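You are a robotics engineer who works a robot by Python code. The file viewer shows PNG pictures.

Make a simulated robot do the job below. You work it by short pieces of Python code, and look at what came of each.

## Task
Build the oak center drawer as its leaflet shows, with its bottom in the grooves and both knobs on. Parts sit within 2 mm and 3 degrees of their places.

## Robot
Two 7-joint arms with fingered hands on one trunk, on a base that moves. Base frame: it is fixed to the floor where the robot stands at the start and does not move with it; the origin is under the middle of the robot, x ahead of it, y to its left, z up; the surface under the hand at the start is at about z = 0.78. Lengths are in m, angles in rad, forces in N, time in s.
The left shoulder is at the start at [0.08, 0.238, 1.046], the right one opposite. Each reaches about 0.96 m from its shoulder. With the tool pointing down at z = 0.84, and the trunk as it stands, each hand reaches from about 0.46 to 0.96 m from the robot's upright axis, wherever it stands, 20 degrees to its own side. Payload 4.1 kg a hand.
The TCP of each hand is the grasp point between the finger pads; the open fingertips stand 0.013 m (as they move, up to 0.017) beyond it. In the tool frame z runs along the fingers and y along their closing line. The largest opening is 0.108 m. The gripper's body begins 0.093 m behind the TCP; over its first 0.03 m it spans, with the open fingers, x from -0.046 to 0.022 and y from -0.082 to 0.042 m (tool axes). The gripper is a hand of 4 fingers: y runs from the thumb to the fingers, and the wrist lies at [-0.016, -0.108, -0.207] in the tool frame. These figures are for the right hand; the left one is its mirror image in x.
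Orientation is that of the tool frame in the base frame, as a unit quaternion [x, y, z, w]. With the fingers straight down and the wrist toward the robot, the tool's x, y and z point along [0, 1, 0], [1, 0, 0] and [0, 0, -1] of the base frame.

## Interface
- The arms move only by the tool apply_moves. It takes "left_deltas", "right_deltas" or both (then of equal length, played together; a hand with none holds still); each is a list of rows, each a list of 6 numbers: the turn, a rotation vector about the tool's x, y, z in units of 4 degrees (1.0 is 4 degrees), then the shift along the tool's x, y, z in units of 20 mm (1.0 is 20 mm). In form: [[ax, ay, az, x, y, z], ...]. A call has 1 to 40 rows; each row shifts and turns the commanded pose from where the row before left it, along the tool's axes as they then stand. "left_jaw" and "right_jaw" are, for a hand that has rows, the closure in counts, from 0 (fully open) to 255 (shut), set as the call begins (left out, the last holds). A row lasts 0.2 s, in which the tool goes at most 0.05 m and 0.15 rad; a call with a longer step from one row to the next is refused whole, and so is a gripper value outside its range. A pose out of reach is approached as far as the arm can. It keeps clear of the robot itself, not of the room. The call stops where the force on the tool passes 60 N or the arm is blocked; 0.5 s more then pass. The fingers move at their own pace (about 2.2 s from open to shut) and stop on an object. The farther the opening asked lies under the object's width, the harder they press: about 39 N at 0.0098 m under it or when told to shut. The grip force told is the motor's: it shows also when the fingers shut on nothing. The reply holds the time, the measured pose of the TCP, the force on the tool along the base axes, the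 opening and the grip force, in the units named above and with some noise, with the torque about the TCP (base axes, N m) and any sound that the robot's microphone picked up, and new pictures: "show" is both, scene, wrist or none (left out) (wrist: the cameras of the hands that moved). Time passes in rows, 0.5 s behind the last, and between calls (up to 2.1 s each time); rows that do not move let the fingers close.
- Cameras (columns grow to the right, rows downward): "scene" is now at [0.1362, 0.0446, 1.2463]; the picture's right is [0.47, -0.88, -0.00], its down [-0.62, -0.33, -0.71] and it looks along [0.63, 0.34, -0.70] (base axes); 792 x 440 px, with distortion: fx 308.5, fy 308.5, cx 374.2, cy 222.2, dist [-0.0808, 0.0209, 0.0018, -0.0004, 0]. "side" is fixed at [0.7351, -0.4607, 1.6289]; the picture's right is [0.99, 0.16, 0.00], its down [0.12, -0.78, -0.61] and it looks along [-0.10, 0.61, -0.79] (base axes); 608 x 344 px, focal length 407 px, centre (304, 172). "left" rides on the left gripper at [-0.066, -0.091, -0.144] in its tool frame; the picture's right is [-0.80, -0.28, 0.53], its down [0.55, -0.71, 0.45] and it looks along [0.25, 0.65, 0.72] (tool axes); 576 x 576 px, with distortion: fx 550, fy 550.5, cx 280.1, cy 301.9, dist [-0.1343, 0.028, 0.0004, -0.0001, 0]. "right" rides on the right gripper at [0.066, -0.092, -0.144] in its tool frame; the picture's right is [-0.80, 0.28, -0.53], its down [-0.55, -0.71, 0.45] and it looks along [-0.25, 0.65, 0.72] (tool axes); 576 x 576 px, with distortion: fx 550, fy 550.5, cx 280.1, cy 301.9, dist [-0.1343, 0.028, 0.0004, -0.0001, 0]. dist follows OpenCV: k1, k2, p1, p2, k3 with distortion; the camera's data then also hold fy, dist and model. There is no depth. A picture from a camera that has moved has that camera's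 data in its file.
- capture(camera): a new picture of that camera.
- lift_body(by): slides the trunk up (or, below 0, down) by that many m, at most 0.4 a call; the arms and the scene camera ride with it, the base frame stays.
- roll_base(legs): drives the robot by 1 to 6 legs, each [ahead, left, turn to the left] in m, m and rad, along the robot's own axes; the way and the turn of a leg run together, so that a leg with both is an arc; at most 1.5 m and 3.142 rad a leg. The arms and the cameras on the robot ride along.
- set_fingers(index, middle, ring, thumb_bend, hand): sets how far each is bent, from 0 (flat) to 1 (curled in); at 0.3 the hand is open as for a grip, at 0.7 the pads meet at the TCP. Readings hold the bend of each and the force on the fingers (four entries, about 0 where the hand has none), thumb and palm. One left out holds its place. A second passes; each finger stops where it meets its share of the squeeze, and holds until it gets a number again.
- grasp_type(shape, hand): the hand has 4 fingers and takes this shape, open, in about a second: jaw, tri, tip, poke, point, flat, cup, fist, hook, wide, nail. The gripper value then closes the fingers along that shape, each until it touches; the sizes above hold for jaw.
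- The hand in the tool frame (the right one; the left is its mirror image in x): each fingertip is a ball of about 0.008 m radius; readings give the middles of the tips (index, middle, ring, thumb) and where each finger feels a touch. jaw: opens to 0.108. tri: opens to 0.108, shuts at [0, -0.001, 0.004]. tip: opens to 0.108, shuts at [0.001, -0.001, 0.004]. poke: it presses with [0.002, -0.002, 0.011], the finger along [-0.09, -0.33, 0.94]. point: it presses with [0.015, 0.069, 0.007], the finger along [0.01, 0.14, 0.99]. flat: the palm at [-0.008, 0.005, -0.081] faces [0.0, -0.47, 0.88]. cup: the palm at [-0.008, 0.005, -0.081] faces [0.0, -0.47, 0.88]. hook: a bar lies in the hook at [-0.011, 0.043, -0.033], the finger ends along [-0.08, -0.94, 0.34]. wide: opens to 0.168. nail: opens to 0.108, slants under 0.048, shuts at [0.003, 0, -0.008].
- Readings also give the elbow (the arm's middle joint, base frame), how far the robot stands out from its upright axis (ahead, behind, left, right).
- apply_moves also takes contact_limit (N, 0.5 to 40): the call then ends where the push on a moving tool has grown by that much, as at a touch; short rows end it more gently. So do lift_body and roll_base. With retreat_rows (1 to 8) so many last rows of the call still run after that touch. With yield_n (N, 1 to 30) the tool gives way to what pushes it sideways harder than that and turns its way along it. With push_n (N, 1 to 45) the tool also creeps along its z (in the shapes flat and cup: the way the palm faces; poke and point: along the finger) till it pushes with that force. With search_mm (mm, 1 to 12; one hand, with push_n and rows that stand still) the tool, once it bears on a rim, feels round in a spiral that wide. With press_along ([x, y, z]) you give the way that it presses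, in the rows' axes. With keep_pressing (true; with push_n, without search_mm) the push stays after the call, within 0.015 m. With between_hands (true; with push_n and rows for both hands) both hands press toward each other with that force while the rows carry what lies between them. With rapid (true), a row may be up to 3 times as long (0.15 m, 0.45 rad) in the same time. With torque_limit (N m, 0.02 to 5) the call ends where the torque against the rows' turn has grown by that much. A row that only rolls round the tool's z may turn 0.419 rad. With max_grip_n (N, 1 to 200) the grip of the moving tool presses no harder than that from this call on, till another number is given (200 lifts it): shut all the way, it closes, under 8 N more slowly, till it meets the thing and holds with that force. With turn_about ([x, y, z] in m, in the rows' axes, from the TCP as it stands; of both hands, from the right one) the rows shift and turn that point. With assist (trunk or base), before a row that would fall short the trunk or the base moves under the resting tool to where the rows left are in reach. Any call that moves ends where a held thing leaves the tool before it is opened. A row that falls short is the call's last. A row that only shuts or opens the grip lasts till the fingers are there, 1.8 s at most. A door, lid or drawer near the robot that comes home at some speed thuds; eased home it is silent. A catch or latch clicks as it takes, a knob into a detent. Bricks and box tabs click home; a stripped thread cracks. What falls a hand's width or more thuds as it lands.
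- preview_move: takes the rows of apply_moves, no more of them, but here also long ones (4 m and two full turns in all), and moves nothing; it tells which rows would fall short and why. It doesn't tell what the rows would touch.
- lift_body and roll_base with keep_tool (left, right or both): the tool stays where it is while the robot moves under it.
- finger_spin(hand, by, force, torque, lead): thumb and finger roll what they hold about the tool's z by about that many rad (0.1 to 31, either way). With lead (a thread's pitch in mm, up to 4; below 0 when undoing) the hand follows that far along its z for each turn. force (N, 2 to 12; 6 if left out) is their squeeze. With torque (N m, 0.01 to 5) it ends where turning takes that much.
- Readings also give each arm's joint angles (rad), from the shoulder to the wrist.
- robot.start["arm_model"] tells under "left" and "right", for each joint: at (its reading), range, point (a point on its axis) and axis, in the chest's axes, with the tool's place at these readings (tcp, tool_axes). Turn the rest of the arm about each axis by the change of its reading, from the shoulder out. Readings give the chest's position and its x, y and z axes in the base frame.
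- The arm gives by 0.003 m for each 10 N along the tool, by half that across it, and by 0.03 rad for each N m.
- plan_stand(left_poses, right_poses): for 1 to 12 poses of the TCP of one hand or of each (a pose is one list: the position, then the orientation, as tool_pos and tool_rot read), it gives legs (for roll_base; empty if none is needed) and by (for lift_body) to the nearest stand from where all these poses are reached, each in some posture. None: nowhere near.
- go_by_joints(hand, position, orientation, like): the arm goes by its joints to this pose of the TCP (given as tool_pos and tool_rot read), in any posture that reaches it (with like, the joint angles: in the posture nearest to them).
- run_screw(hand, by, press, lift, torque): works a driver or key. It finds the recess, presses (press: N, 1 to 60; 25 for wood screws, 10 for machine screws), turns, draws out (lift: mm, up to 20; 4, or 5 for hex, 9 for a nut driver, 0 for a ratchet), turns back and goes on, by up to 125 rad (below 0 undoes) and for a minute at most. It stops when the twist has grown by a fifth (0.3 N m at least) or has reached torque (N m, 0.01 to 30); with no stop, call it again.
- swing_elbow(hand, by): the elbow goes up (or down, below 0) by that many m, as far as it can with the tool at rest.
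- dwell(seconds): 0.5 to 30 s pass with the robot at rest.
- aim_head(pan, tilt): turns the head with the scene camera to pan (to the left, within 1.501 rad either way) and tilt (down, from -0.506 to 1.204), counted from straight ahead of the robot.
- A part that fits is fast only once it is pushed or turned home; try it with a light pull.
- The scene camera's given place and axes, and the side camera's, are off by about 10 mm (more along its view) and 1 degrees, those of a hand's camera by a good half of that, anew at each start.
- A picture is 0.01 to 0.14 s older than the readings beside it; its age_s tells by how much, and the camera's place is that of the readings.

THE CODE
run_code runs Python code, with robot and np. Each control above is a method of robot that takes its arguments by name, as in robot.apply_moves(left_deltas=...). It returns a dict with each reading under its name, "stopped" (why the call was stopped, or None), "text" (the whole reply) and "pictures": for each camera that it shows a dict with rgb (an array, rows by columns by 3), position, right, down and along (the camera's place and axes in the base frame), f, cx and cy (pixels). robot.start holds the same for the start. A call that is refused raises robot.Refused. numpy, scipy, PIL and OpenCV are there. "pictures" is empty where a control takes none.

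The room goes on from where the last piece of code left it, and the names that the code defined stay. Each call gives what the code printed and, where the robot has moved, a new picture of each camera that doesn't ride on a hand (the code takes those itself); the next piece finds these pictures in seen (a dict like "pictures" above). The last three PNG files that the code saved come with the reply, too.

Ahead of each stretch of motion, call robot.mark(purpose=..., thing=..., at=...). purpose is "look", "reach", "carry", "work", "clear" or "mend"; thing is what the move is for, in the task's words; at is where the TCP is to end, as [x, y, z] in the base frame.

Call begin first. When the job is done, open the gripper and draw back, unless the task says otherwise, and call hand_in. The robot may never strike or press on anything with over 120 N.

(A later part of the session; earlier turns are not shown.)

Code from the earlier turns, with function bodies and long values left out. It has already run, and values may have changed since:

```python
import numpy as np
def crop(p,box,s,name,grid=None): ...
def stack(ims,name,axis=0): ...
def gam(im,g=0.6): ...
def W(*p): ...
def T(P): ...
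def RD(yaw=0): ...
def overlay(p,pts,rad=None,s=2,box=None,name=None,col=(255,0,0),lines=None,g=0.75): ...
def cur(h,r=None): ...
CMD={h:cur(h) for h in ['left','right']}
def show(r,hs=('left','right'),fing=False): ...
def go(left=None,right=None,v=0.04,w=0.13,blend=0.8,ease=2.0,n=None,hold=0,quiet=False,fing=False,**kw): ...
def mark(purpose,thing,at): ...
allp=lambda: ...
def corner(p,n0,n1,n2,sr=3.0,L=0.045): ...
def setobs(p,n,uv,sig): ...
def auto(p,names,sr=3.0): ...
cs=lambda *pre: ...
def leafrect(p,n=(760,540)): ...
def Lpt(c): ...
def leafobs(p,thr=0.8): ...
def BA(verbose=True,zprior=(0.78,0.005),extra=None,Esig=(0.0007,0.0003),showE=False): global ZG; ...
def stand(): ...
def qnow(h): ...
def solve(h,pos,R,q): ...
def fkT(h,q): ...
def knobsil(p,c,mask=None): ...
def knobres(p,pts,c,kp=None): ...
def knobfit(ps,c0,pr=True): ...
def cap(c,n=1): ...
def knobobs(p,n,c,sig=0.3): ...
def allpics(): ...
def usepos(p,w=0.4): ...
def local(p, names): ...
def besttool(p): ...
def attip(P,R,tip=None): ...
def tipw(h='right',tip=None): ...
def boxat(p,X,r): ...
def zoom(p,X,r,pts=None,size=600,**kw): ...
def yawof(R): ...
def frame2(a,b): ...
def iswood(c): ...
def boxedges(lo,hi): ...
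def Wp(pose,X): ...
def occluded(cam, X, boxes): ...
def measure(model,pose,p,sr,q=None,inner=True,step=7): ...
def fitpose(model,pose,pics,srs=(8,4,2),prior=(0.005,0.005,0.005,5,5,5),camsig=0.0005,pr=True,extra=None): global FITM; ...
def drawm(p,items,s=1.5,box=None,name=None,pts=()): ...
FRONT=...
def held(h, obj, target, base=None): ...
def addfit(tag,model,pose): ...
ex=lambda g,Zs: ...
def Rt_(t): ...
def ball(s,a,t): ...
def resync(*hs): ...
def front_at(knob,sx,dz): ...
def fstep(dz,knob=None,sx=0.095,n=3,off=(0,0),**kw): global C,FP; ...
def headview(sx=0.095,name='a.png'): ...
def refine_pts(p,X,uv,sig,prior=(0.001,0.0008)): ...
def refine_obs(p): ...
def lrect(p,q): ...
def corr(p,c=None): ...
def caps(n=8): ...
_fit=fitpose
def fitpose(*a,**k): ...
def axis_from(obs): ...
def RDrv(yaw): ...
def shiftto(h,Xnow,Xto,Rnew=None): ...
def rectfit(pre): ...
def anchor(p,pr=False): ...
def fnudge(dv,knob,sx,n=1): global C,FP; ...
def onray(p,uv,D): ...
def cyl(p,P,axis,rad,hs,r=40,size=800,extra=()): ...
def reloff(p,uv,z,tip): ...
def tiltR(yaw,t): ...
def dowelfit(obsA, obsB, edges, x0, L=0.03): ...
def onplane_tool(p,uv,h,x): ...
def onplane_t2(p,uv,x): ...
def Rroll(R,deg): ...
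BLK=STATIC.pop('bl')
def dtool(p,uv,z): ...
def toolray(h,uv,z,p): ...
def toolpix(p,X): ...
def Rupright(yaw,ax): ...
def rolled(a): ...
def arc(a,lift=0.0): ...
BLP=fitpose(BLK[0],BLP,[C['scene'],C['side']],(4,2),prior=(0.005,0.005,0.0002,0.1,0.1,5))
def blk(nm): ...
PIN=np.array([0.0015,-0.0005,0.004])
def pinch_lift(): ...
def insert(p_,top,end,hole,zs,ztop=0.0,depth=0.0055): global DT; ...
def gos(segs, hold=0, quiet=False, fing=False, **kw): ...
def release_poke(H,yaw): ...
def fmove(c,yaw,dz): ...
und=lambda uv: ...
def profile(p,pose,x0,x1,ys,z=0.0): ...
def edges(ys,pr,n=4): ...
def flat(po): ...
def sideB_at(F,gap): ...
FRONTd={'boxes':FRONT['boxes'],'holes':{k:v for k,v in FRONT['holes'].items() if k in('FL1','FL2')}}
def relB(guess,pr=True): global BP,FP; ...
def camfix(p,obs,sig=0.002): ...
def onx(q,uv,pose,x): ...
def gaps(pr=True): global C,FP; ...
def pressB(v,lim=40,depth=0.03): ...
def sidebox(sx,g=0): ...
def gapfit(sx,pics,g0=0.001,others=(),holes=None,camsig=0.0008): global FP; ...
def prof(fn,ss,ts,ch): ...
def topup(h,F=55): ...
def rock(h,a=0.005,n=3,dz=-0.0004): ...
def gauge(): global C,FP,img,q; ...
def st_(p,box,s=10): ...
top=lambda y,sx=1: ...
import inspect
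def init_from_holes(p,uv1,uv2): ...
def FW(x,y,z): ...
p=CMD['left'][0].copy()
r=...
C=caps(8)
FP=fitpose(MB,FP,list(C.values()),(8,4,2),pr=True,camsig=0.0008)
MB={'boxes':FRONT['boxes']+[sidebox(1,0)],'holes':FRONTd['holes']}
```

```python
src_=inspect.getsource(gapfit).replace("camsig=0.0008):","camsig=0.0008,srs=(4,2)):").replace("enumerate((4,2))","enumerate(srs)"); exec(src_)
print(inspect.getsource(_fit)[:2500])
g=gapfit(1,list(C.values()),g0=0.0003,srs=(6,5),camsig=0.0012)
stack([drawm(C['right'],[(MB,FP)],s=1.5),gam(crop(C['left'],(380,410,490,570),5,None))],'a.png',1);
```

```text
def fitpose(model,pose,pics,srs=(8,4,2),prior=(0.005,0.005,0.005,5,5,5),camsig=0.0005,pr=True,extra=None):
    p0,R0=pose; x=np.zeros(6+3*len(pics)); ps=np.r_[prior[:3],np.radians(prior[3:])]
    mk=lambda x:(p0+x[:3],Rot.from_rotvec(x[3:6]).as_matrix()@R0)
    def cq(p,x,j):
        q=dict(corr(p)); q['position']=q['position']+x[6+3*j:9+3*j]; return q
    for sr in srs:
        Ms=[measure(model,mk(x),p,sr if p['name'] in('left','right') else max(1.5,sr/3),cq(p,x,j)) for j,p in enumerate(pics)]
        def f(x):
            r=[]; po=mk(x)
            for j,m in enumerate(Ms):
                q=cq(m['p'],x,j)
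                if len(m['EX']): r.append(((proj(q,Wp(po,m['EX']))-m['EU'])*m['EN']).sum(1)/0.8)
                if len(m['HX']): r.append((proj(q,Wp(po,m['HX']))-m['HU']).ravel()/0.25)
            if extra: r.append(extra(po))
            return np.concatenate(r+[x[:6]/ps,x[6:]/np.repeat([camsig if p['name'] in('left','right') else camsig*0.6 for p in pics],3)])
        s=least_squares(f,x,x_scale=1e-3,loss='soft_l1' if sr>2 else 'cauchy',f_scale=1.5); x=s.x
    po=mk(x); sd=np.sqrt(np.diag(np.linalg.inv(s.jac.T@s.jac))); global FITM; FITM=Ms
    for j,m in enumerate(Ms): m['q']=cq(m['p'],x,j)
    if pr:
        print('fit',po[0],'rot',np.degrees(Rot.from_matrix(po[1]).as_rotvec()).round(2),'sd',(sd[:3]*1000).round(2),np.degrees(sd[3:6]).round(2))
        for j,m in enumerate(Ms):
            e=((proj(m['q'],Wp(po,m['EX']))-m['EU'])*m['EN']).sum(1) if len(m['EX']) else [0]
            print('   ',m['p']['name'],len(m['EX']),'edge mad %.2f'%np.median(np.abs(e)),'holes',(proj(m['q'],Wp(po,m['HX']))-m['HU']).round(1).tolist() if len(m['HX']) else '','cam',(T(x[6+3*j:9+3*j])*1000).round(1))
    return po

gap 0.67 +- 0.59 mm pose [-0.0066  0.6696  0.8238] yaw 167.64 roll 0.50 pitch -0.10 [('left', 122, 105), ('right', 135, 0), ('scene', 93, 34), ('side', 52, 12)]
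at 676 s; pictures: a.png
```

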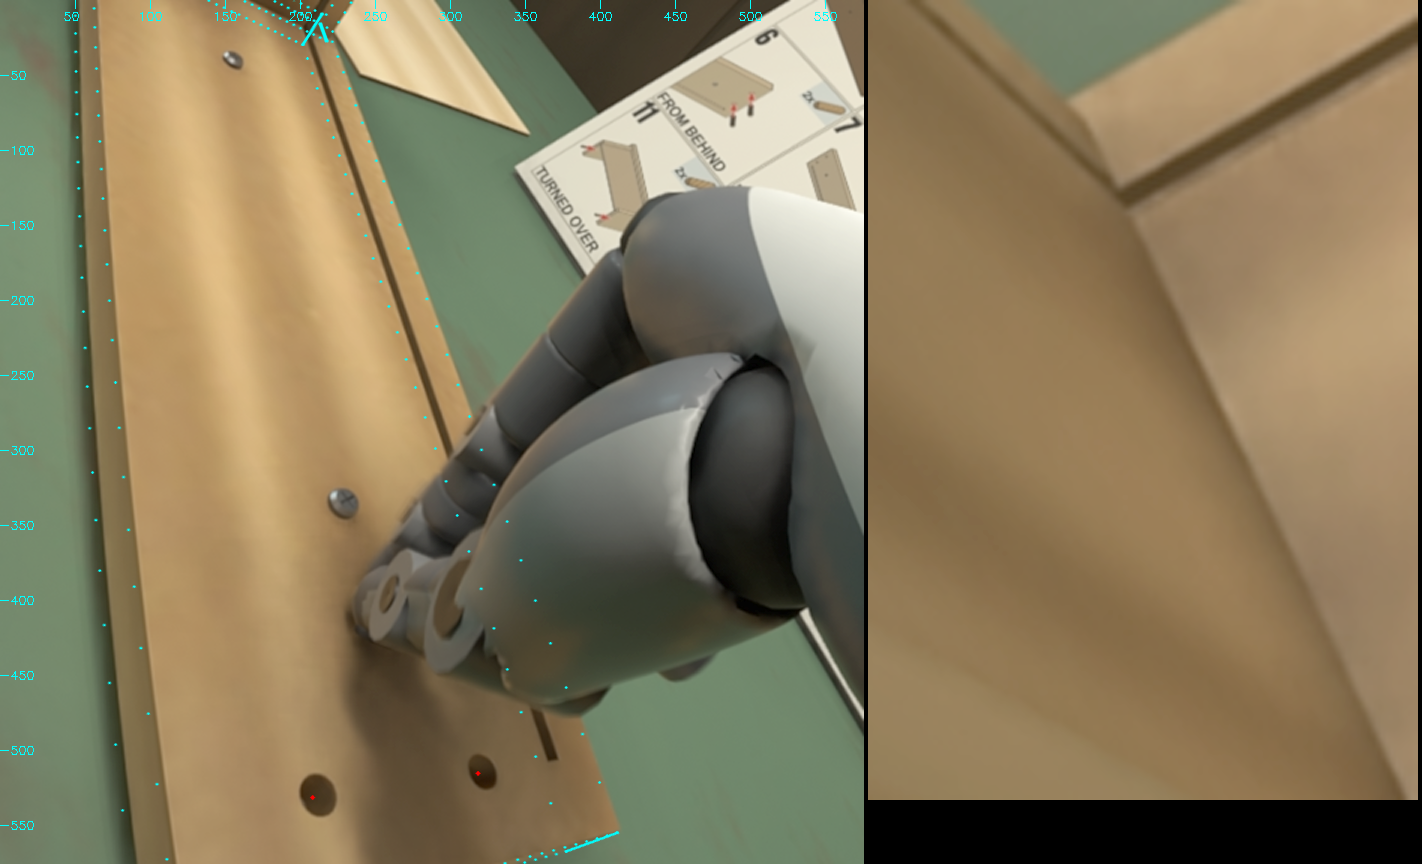

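```python
import linecache
ks=sorted([k for k in linecache.cache if k.startswith('code')],key=lambda s:int(s[4:]))
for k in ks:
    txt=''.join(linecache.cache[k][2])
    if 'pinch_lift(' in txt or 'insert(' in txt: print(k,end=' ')
print()
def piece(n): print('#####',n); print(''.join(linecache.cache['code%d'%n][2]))
idx=[int(k[4:]) for k in ks if 'def pinch_lift' in ''.join(linecache.cache[k][2])]; print(idx)
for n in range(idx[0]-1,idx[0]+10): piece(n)
```

```text
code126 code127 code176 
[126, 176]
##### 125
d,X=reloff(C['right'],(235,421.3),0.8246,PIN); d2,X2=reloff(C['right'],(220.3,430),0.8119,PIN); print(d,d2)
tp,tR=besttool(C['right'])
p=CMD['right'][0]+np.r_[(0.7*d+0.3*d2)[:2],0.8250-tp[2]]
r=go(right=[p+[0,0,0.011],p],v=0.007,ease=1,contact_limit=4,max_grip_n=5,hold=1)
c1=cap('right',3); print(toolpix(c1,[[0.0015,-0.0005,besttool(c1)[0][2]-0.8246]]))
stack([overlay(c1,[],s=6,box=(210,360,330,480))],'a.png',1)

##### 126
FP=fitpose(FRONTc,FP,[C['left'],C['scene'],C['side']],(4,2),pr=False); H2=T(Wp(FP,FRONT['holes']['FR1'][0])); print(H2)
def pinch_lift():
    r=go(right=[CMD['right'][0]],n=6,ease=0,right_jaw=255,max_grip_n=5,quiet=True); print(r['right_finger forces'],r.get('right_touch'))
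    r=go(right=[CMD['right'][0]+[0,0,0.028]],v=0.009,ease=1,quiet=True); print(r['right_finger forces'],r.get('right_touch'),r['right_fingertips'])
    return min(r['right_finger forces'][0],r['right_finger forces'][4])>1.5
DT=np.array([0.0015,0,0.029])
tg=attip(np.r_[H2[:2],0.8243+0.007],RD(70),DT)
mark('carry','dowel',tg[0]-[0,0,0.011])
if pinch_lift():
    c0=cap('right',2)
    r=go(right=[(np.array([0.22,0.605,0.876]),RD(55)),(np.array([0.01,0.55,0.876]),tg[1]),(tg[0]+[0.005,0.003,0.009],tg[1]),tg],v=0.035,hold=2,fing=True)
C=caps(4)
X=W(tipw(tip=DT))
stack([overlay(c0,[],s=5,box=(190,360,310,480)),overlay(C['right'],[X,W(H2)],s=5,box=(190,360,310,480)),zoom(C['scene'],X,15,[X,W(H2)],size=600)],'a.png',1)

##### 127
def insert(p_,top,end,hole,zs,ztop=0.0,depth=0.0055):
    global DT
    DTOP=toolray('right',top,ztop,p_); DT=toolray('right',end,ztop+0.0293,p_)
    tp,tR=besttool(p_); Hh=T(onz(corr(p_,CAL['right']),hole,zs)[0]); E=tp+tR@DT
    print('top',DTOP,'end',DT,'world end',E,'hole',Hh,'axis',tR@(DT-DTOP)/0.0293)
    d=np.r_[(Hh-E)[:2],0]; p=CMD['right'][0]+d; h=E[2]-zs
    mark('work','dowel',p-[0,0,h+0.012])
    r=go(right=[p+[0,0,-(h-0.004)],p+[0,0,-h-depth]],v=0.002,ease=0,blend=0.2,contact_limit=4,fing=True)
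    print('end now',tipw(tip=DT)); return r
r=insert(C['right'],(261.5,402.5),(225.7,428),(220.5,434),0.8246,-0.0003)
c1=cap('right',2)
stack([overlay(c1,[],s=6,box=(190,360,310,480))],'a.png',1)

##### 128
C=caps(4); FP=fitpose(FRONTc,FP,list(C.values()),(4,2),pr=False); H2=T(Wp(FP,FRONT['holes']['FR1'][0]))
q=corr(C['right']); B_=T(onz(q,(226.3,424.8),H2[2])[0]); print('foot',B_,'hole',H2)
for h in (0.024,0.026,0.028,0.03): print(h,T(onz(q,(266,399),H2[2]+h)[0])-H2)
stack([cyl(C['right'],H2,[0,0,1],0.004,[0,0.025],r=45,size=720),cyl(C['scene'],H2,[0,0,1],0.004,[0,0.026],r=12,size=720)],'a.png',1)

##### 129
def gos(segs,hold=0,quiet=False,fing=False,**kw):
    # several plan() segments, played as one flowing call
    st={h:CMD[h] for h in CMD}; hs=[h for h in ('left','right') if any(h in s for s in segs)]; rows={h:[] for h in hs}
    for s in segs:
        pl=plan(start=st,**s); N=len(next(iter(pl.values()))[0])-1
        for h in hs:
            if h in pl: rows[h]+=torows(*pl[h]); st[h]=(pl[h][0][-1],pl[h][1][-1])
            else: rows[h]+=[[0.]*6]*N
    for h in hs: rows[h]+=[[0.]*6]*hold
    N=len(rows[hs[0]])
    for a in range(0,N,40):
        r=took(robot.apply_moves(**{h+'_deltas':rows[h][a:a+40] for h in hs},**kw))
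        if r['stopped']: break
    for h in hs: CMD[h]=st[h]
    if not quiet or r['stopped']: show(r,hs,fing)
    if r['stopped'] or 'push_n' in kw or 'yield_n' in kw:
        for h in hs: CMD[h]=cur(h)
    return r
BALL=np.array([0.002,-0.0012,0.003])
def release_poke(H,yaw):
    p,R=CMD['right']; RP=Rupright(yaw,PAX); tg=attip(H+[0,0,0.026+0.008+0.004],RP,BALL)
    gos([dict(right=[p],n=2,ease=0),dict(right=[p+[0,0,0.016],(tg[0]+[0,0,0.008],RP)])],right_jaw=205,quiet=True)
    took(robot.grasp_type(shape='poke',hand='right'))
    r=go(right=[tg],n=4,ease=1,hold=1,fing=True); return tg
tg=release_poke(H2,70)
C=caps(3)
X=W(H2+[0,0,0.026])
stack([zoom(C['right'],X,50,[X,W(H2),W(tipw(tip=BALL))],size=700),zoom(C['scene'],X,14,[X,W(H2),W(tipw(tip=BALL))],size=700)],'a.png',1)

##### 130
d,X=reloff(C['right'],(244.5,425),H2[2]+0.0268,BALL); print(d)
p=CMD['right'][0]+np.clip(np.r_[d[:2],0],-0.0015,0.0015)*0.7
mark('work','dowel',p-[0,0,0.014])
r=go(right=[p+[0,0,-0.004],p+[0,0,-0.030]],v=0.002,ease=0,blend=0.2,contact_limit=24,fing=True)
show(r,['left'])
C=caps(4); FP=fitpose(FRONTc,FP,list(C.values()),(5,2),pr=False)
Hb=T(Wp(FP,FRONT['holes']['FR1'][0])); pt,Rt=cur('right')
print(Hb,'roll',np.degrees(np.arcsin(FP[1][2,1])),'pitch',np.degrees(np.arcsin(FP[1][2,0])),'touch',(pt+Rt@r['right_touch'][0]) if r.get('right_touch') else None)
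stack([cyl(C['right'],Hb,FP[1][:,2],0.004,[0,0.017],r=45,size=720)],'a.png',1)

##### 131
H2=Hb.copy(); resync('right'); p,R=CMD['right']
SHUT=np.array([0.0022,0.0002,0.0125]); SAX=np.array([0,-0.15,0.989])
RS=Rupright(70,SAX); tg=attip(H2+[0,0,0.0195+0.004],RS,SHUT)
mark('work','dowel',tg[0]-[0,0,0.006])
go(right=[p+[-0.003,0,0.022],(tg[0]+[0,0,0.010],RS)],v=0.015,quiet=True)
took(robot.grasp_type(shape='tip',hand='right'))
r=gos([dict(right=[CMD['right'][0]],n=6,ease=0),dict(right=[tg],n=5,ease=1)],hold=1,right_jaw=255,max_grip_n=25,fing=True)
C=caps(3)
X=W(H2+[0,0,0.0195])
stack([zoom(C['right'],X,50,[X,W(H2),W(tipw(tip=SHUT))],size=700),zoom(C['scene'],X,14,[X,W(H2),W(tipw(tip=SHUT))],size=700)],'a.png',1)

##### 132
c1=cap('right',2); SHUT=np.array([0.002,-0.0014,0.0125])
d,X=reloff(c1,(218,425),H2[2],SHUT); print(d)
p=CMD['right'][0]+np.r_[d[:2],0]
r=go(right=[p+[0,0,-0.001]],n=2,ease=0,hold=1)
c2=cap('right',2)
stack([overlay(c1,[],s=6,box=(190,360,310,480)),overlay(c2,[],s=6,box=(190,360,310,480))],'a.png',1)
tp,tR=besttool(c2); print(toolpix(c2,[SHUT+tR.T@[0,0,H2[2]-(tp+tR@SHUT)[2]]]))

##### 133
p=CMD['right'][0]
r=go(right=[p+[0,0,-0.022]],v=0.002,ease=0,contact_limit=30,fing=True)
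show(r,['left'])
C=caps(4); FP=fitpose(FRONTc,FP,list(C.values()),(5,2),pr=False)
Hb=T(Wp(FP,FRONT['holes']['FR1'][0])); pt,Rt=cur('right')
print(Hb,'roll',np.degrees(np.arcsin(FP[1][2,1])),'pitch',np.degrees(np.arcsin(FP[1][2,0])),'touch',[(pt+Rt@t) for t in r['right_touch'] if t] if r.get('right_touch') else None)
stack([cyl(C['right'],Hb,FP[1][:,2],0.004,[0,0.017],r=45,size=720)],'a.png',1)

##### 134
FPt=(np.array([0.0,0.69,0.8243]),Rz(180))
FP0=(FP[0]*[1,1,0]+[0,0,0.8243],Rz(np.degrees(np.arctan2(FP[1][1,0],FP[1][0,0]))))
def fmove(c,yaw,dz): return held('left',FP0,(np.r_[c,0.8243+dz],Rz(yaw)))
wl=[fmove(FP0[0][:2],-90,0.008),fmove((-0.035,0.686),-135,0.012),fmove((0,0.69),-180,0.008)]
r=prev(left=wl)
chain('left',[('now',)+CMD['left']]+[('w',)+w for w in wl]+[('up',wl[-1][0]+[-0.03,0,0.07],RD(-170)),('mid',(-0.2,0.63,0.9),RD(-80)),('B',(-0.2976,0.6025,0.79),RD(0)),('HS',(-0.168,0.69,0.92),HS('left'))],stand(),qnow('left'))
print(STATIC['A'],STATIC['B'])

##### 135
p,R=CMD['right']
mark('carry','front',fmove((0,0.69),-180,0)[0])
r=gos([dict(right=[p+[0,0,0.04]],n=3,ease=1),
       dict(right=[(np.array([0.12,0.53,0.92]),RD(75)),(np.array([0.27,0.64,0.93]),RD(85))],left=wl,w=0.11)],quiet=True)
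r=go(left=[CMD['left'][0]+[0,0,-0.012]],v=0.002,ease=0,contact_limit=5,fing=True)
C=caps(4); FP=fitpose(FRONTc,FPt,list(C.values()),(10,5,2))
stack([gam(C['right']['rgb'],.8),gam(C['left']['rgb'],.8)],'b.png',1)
at 676 s; pictures: none, as the robot has not moved
```

```python
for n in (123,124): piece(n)
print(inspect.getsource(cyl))
print({k:blk(k) for k in ['n0','f0','f1','n1','n2','n5','f2','f3','n3','n4']})
print(BLK); print(BLP)
BLP=fitpose(BLK[0],BLP,[C['scene'],C['side']],(3,2),prior=(0.002,0.002,0.0003,0.3,0.3,2))
print({k:blk(k) for k in ['f1','n1','n2','n5']})
X=[W(blk(k)) for k in ['f1','n1','n2','n5','f2','f3','n3','n4']]
stack([zoom(C['side'],W(BLP[0]),50,X,size=800),zoom(C['scene'],W(BLP[0]),50,X,size=800)],'a.png',1);
```

```text
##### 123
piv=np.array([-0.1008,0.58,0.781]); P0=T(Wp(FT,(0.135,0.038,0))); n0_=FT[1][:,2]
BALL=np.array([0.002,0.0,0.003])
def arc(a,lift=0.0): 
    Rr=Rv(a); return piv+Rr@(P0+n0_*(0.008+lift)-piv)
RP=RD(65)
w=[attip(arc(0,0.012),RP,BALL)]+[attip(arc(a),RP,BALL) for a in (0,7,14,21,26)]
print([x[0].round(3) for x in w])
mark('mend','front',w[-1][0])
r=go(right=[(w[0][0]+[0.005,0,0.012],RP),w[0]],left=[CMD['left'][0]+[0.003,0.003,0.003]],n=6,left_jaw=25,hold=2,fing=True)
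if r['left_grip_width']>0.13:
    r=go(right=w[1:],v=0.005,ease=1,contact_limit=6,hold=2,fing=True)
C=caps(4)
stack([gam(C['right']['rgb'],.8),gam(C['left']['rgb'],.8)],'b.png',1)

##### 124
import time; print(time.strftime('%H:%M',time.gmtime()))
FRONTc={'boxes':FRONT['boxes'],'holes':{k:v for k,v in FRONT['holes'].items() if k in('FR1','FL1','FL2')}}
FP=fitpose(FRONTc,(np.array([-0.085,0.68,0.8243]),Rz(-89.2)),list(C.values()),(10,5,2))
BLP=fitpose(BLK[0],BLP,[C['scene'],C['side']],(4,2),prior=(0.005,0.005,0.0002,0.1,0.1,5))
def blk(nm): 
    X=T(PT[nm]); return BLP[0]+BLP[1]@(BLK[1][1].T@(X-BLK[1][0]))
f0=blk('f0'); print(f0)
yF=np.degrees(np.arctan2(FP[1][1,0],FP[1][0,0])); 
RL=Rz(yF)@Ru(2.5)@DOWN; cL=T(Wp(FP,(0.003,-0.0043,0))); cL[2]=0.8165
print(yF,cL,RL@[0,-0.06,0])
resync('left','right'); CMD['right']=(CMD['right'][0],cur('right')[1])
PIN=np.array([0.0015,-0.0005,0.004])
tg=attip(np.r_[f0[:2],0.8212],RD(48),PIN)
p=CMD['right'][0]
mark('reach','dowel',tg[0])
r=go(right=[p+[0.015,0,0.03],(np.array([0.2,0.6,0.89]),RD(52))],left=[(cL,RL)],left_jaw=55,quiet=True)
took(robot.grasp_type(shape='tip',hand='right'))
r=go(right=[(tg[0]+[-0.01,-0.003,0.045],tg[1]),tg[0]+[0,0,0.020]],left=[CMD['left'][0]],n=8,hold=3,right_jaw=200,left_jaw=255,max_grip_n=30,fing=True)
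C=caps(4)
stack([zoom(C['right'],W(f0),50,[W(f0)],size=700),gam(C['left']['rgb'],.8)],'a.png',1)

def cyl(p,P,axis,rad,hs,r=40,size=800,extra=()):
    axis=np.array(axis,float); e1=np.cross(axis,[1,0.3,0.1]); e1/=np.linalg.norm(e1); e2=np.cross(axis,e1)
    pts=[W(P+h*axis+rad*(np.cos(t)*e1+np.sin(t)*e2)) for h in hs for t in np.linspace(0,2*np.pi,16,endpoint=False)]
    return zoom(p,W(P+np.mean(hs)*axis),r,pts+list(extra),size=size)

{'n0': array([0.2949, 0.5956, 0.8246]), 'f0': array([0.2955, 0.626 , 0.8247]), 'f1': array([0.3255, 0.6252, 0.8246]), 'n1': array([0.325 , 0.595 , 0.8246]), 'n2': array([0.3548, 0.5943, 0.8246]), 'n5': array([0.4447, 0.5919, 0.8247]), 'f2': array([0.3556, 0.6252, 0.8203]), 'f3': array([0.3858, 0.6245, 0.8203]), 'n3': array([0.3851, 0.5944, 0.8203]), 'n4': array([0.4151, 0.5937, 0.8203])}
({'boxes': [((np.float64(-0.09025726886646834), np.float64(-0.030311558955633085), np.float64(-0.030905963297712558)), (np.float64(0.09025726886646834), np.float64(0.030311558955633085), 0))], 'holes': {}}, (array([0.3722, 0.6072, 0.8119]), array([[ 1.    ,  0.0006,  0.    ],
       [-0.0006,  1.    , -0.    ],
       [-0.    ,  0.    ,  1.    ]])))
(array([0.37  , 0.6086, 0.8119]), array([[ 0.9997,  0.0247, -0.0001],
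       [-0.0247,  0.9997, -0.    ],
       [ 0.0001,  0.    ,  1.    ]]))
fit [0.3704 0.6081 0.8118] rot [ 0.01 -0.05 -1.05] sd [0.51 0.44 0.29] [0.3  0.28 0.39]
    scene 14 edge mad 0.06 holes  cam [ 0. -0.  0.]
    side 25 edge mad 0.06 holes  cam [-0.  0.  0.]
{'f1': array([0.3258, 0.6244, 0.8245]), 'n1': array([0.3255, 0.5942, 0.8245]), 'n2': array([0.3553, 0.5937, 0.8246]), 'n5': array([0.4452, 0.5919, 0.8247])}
at 676 s; pictures: a.png
```

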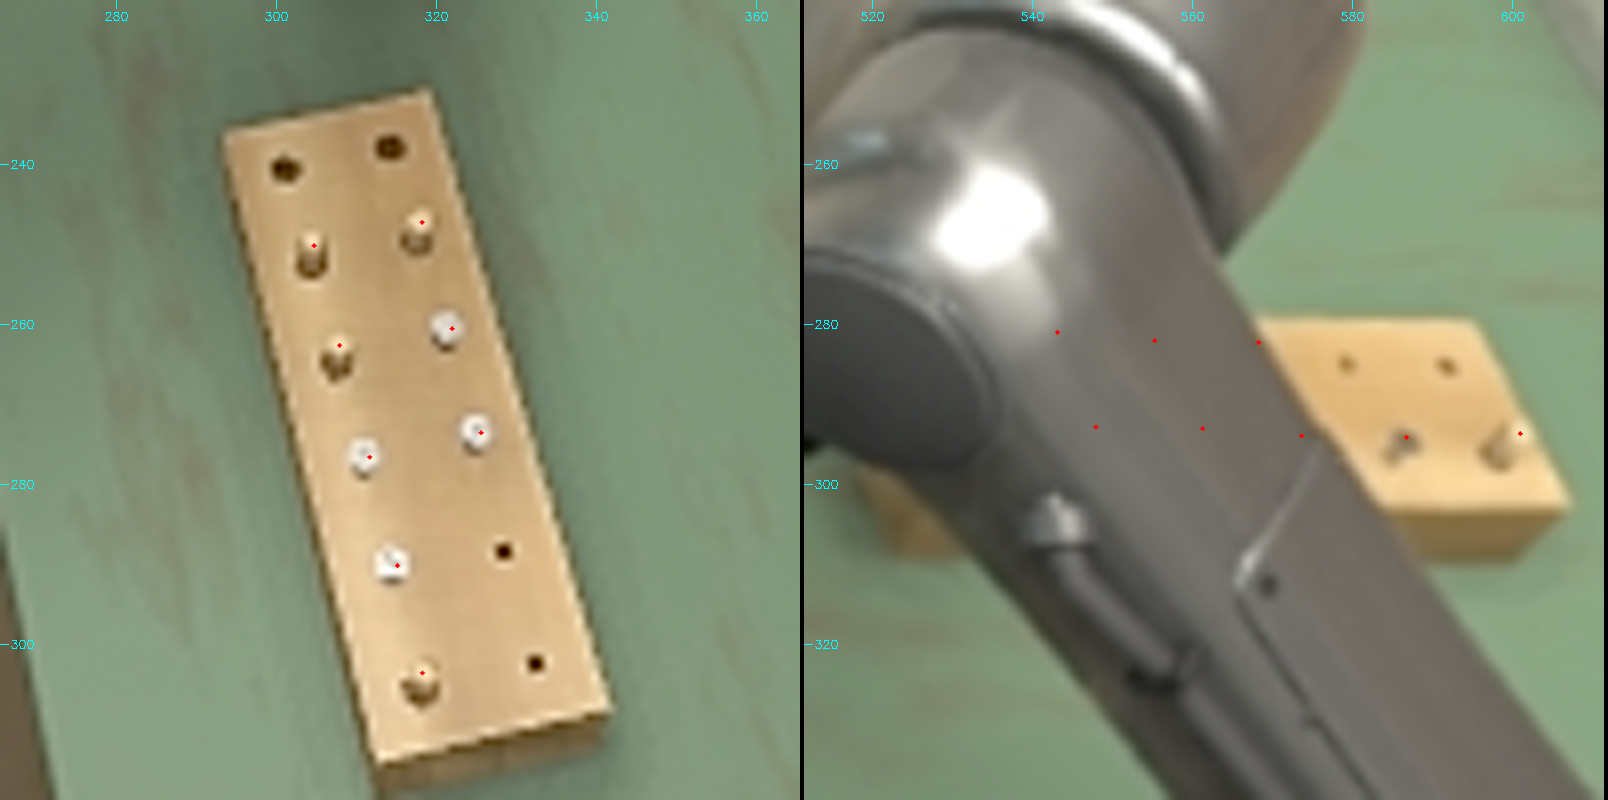

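```python
FP=flat(FP)
f1=blk('f1'); tg=attip(np.r_[f1[:2],0.8212],RD(48),PIN); p=CMD['right'][0]
mark('reach','dowel',tg[0])
r=gos([dict(left=[CMD['left'][0]+[0,0,0.0012]],right=[p+[0.003,0,0.02]],n=2,ease=1),
       dict(right=[(np.array([0.22,0.63,0.885]),RD(48)),(tg[0]+[-0.012,0,0.045],tg[1]),tg[0]+[0,0,0.020]],v=0.035)],hold=3,right_jaw=200,max_grip_n=5,fing=True)
C=caps(4)
print(toolpix(C['right'],[[0.0015,-0.0005,besttool(C['right'])[0][2]-0.8246]]))
stack([zoom(C['right'],W(f1),50,[W(f1),W(f1*[1,1,0]+[0,0,0.8119])],size=800),gam(C['right']['rgb'],.8)],'a.png',1);
```

```text
left p [-0.1684  0.7049  0.986 ] d(mm) [-0.9 -3.3 -1.2] dR [-0.2  0.2  0. ] F [0.3 0.4 8.9] M [-0.07 -0.04 -0.03] w 0.0 g 5.3
   ff [0.1, 0.0, 0.0, 0.0, 17.5, 0.0] tips [[-0.0022, 0.0073, 0.005], [0.0084, -0.002, -0.0607], [0.027, -0.0049, -0.0694], [-0.0019, -0.0036, 0.0025]] bend [0.66, 1.0, 1.0, 0.7]
right p [0.3259 0.624  0.8445] d(mm) [-0.5 -1.8 -0.7] dR [ 0.2 -0.1 -0. ] F [ 0.2 -0.5  0.1] M [-0.01 -0.01  0.  ] w 0.0226 g 0.1
   ff [0.0, 0.1, 0.0, 0.0, 0.0, 0.0] tips [[0.0001, 0.0193, 0.0035], [-0.0096, -0.0033, -0.0508], [-0.0272, -0.0081, -0.0598], [-0.0005, -0.0203, 0.0022]] bend [0.61, 0.93, 0.95, 0.61]
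  | left_mean force: [0.3, 0.06, 8.65] | left_touch: [-, -, -, [-0.0038, -0.0039, 0.0084]] | right_mean force: [-0.08, 0.09, -0.06] | left joints allow a turn about the tool's z of: [0.873, -1.571] | right joints allow a turn about the tool's z of: [2.618, -3.316] | stops so far: 3, the hardest at 68 N
[[236.8288 416.4393]]
at 680 s; pictures: scene, side, a.png
```

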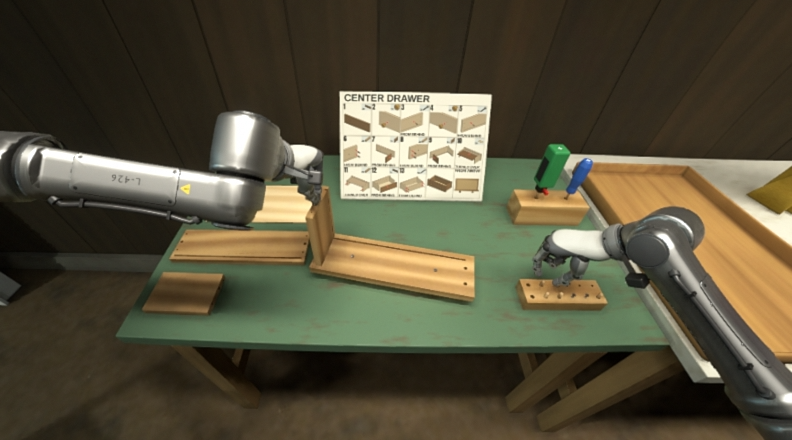

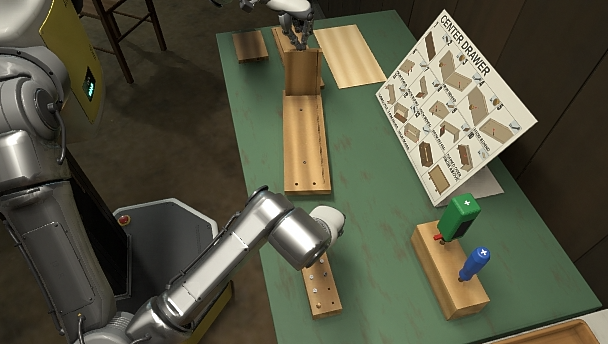

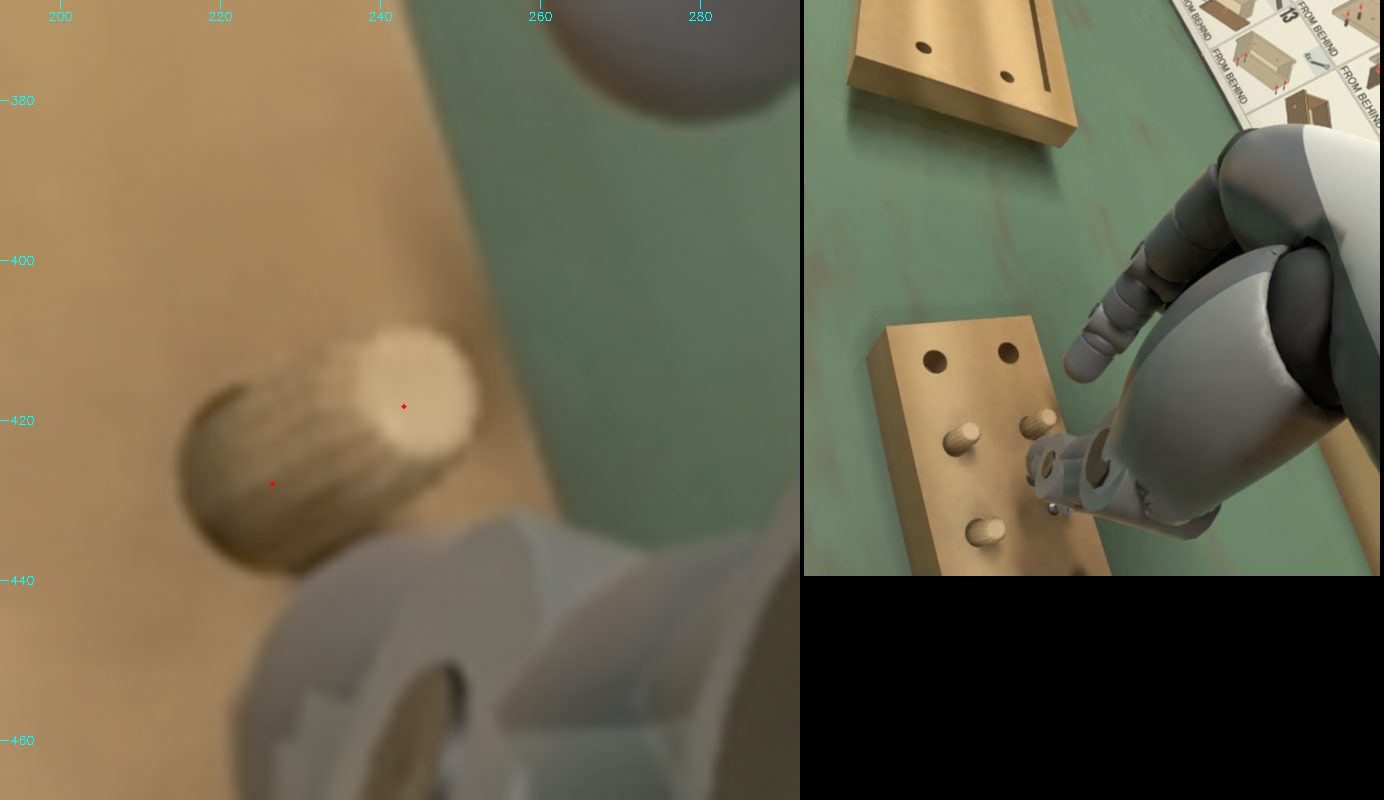

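```python
def lower_on_dowel(p_,top,foot):
    d,X=reloff(p_,top,0.8246,PIN); d2,X2=reloff(p_,foot,0.8119,PIN); print(d,d2)
    tp,tR=besttool(p_)
    p=CMD['right'][0]+np.r_[(0.7*d+0.3*d2)[:2],0.8250-tp[2]]
    r=go(right=[p+[0,0,0.011],p],v=0.007,ease=1,contact_limit=4,max_grip_n=5,hold=1)
    c1=cap('right',3); print(toolpix(c1,[[0.0015,-0.0005,besttool(c1)[0][2]-0.8246]]))
    stack([overlay(c1,[],s=6,box=(210,360,330,480))],'a.png',1); return c1
c1=lower_on_dowel(C['right'],(244.5,416.5),(226.5,427.5))
```

```text
[ 0.0006  0.0031 -0.0156] [ 0.001   0.0023 -0.0283]
right p [0.3269 0.6264 0.8246] d(mm) [-0.3 -2.3 -1.3] dR [ 0.4 -0.1 -0. ] F [-0.1 -0.3  1.4] M [ 0.03  0.03 -0.04] w 0.0234 g 0.0
  | left_touch: [-, -, -, [-0.0046, -0.0032, 0.0086]] | right_touch: [[0.004, 0.0209, 0.0132], -, -, -] | right joints allow a turn about the tool's z of: [2.793, -3.316] | stops so far: 3, the hardest at 68 N
[[265.1256 399.1769]]
at 682 s; pictures: scene, side, a.png
```

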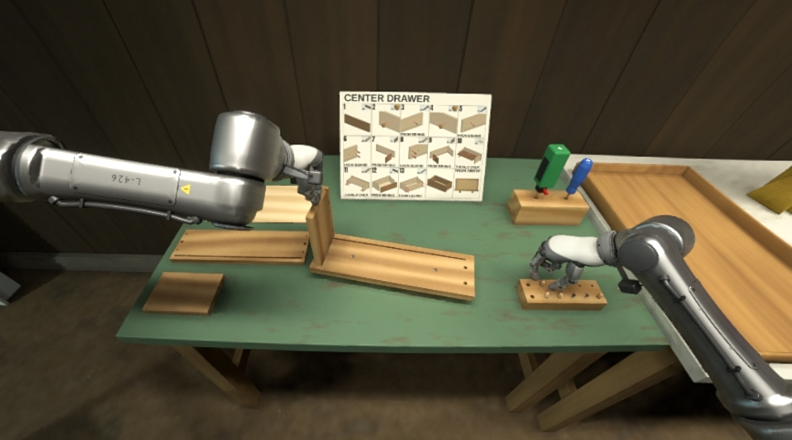

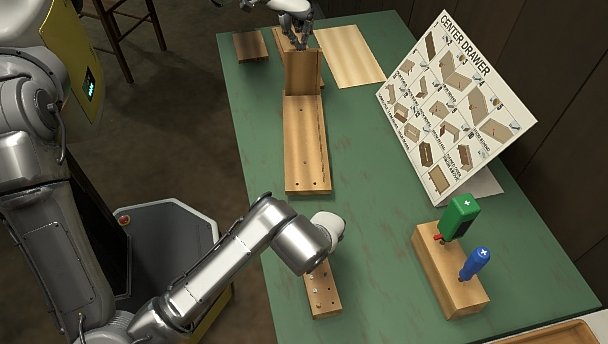

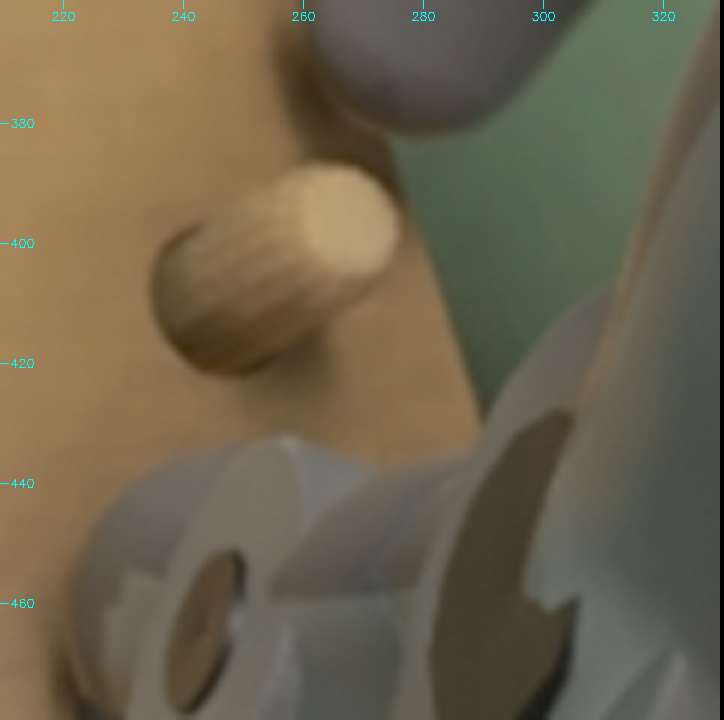

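```python
x=toolray('right',(267.8,396),besttool(c1)[0][2]-0.8246,c1); print(x)
R=CMD['right'][1]; dd=R@np.array([x[0]-PIN[0],(x[1]-PIN[1])*0.6,0]); print(dd)
CMDp=CMD['right'][0]+np.r_[dd[:2],0.0007]
def pinch_lift(p=None):
    p=CMD['right'][0] if p is None else p
    r=gos([dict(right=[p],n=1,ease=0),dict(right=[p],n=5,ease=0)],right_jaw=255,max_grip_n=5,quiet=True); print(r['right_finger forces'],r.get('right_touch'))
    r=go(right=[CMD['right'][0]+[0,0,0.028]],v=0.009,ease=1,quiet=True); print(r['right_finger forces'],r.get('right_touch'),r['right_fingertips'])
    return min(r['right_finger forces'][0],r['right_finger forces'][4])>1.5
FP=fitpose(MB,FP,[C['left'],C['right'],C['scene'],C['side']],(4,2),pr=True,camsig=0.0005); 
HF=FW(-0.1625,-0.0215,0); HN=FW(-0.1625,0.0215,0); print(HF,HN)
DT=np.array([0.0015,0,0.029]); tg=attip(np.r_[HF[:2],0.8243+0.007],RD(48),DT)
mark('carry','dowel',tg[0]-[0,0,0.011])
if pinch_lift(CMDp):
    c0=cap('right',2)
    r=go(right=[(np.array([0.25,0.64,0.872]),RD(48)),(tg[0]+[0.006,0,0.008],tg[1]),tg],v=0.03,hold=3,fing=True)
C=caps(4)
X=W(tipw(tip=DT))
stack([overlay(C['right'],[X,W(HF)],s=7,box=(190,360,310,480)),zoom(C['scene'],X,15,[X,W(HF)],size=600)],'a.png',1);
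```

```text
[0.001  0.0011 0.0002]
[-0.0004  0.001   0.    ]
fit [-0.0065  0.6711  0.824 ] rot [ -0.23   0.73 168.49] sd [0.3  0.28 0.36] [0.05 0.05 0.05]
    left 115 edge mad 0.08 holes  cam [-0.1 -0.1  0.4]
    right 100 edge mad 0.26 holes [[0.6, -0.1], [0.2, -0.2]] cam [ 0.4 -0.4 -0.1]
    scene 105 edge mad 0.09 holes [[-0.2, -0.0], [-0.1, -0.2]] cam [-0.2  0.  -0. ]
    side 60 edge mad 0.10 holes [[0.2, 0.1], [0.1, -0.0]] cam [ 0.1  0.2 -0. ]
[0.157  0.6597 0.8244] [0.1484 0.6176 0.8247]
[4.2, 0.1, 0.0, 0.0, 3.7, 0.0] [[0.0024, 0.0043, 0.0066], None, None, [0.0036, -0.0049, 0.0029]]
[2.6, 0.1, 0.1, 0.0, 2.5, 0.1] [[0.0035, 0.0034, 0.0051], None, None, [0.0029, -0.0048, 0.0041]] [[0.003, 0.0082, 0.0051], [-0.0094, -0.0042, -0.0571], [-0.0258, -0.0074, -0.0657], [0.0007, -0.0108, 0.0035]]
right p [0.1583 0.6585 0.8585] d(mm) [ 0.3 -2.3 -1.8] dR [ 0.2 -0.1 -0. ] F [-0.5  0.2  0. ] M [ 0.02  0.05 -0.01] w 0.0026 g 2.7
   ff [2.5, 0.0, 0.0, 0.0, 2.5, 0.1] tips [[0.003, 0.0082, 0.0051], [-0.0094, -0.0042, -0.0571], [-0.0258, -0.0074, -0.0657], [0.0007, -0.0108, 0.0035]] bend [0.68, 0.97, 0.99, 0.68]
  | left_mean force: [0.05, -0.21, 8.76] | left_touch: [-, -, -, [-0.0038, -0.0028, 0.0078]] | right_mean force: [0.09, -0.23, -0.04] | right_touch: [[0.0034, 0.0024, 0.0043], -, -, [0.0031, -0.0046, 0.0041]] | right joints allow a turn about the tool's z of: [1.745, -3.665] | stops so far: 3, the hardest at 68 N
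at 689 s; pictures: scene, side, a.png
```

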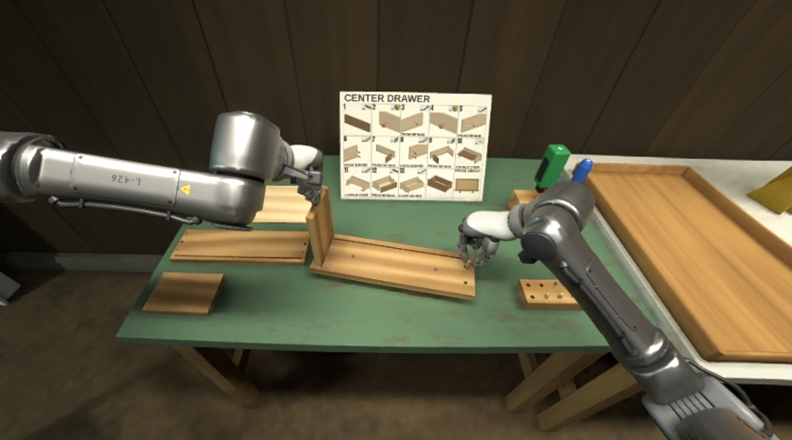

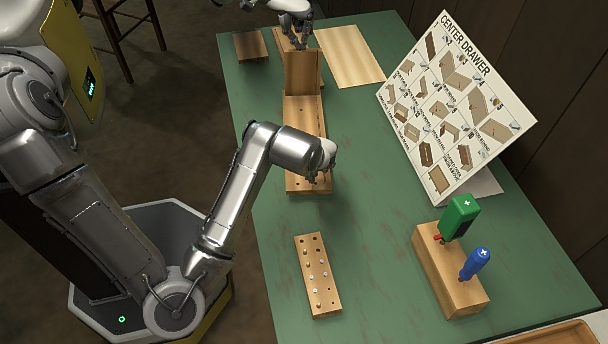

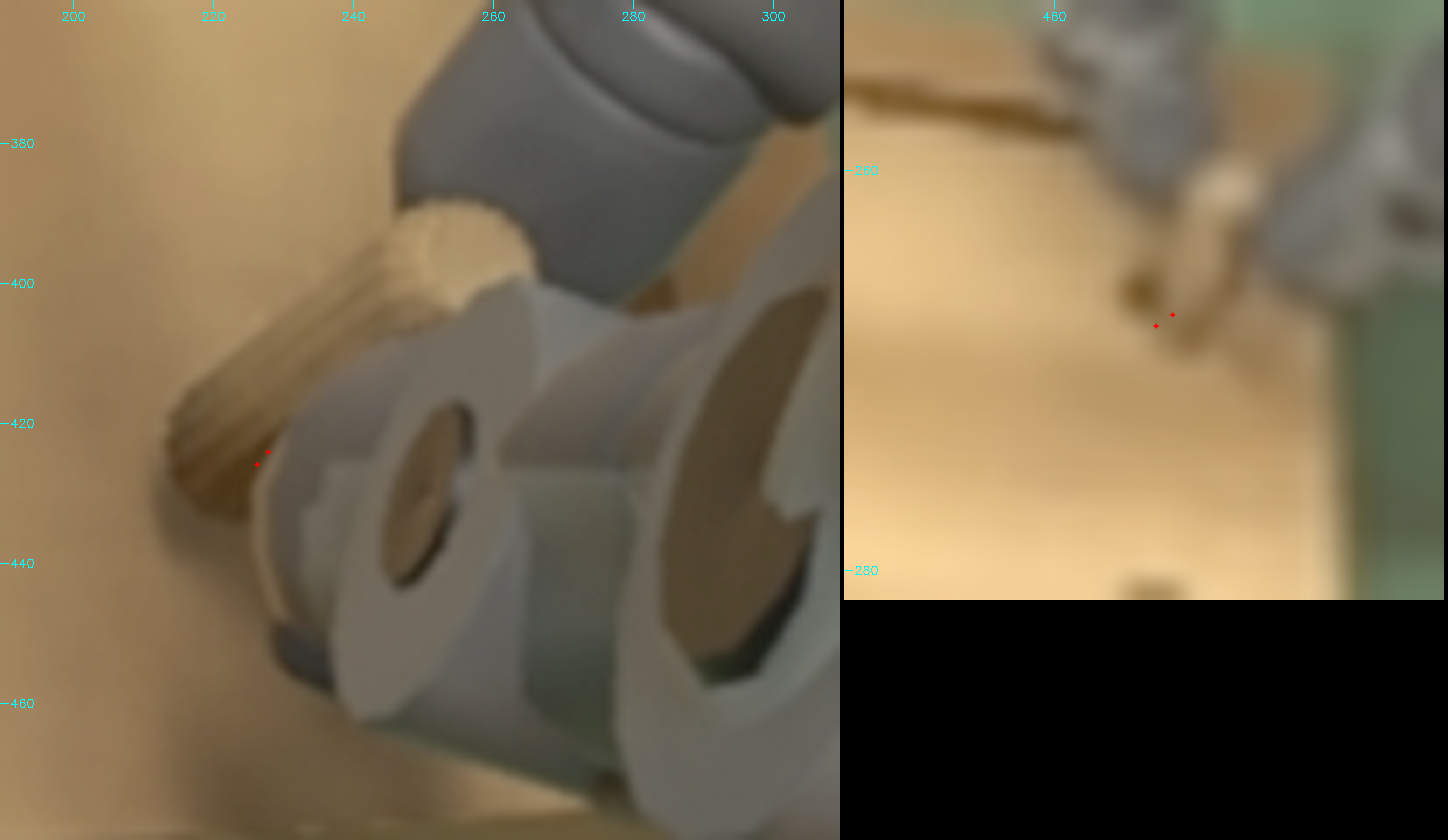

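```python
def refit(C,mod=None,srs=(6,3,2),pr=True,cams=('left','right','scene','side'),camsig=0.0005):
    global FP
    FP=fitpose(mod or MB,FP,[C[c] for c in cams],srs,pr=False,camsig=camsig)
    if pr: print('FP',FP[0],'yaw %.2f roll %.2f pitch %.2f'%(np.degrees(np.arctan2(FP[1][1,0],FP[1][0,0])),np.degrees(np.arcsin(FP[1][2,1])),np.degrees(np.arcsin(FP[1][2,0]))),[(m['p']['name'],len(m['EX']),len(m['HX'])) for m in FITM])
MN={'boxes':MB['boxes'],'holes':{'FL1':MB['holes']['FL1']}}
refit(C,MN,(10,5,2)); print(FW(-0.1625,-0.0215,0))
C=caps(4); refit(C,MN); print(FW(-0.1625,-0.0215,0))
stack([drawm(C['right'],[(MB,FP)],s=1.5),drawm(C['left'],[(MB,FP)],s=1.5)],'a.png',1);
```

```text
FP [-0.0063  0.6722  0.8242] yaw 169.22 roll 0.56 pitch -0.34 [('left', 113, 0), ('right', 185, 1), ('scene', 107, 1), ('side', 42, 1)]
[0.1574 0.6629 0.825 ]
FP [-0.0063  0.6722  0.8242] yaw 169.22 roll 0.56 pitch -0.35 [('left', 114, 0), ('right', 187, 1), ('scene', 107, 1), ('side', 43, 1)]
[0.1574 0.6629 0.825 ]
at 689 s; pictures: a.png
```

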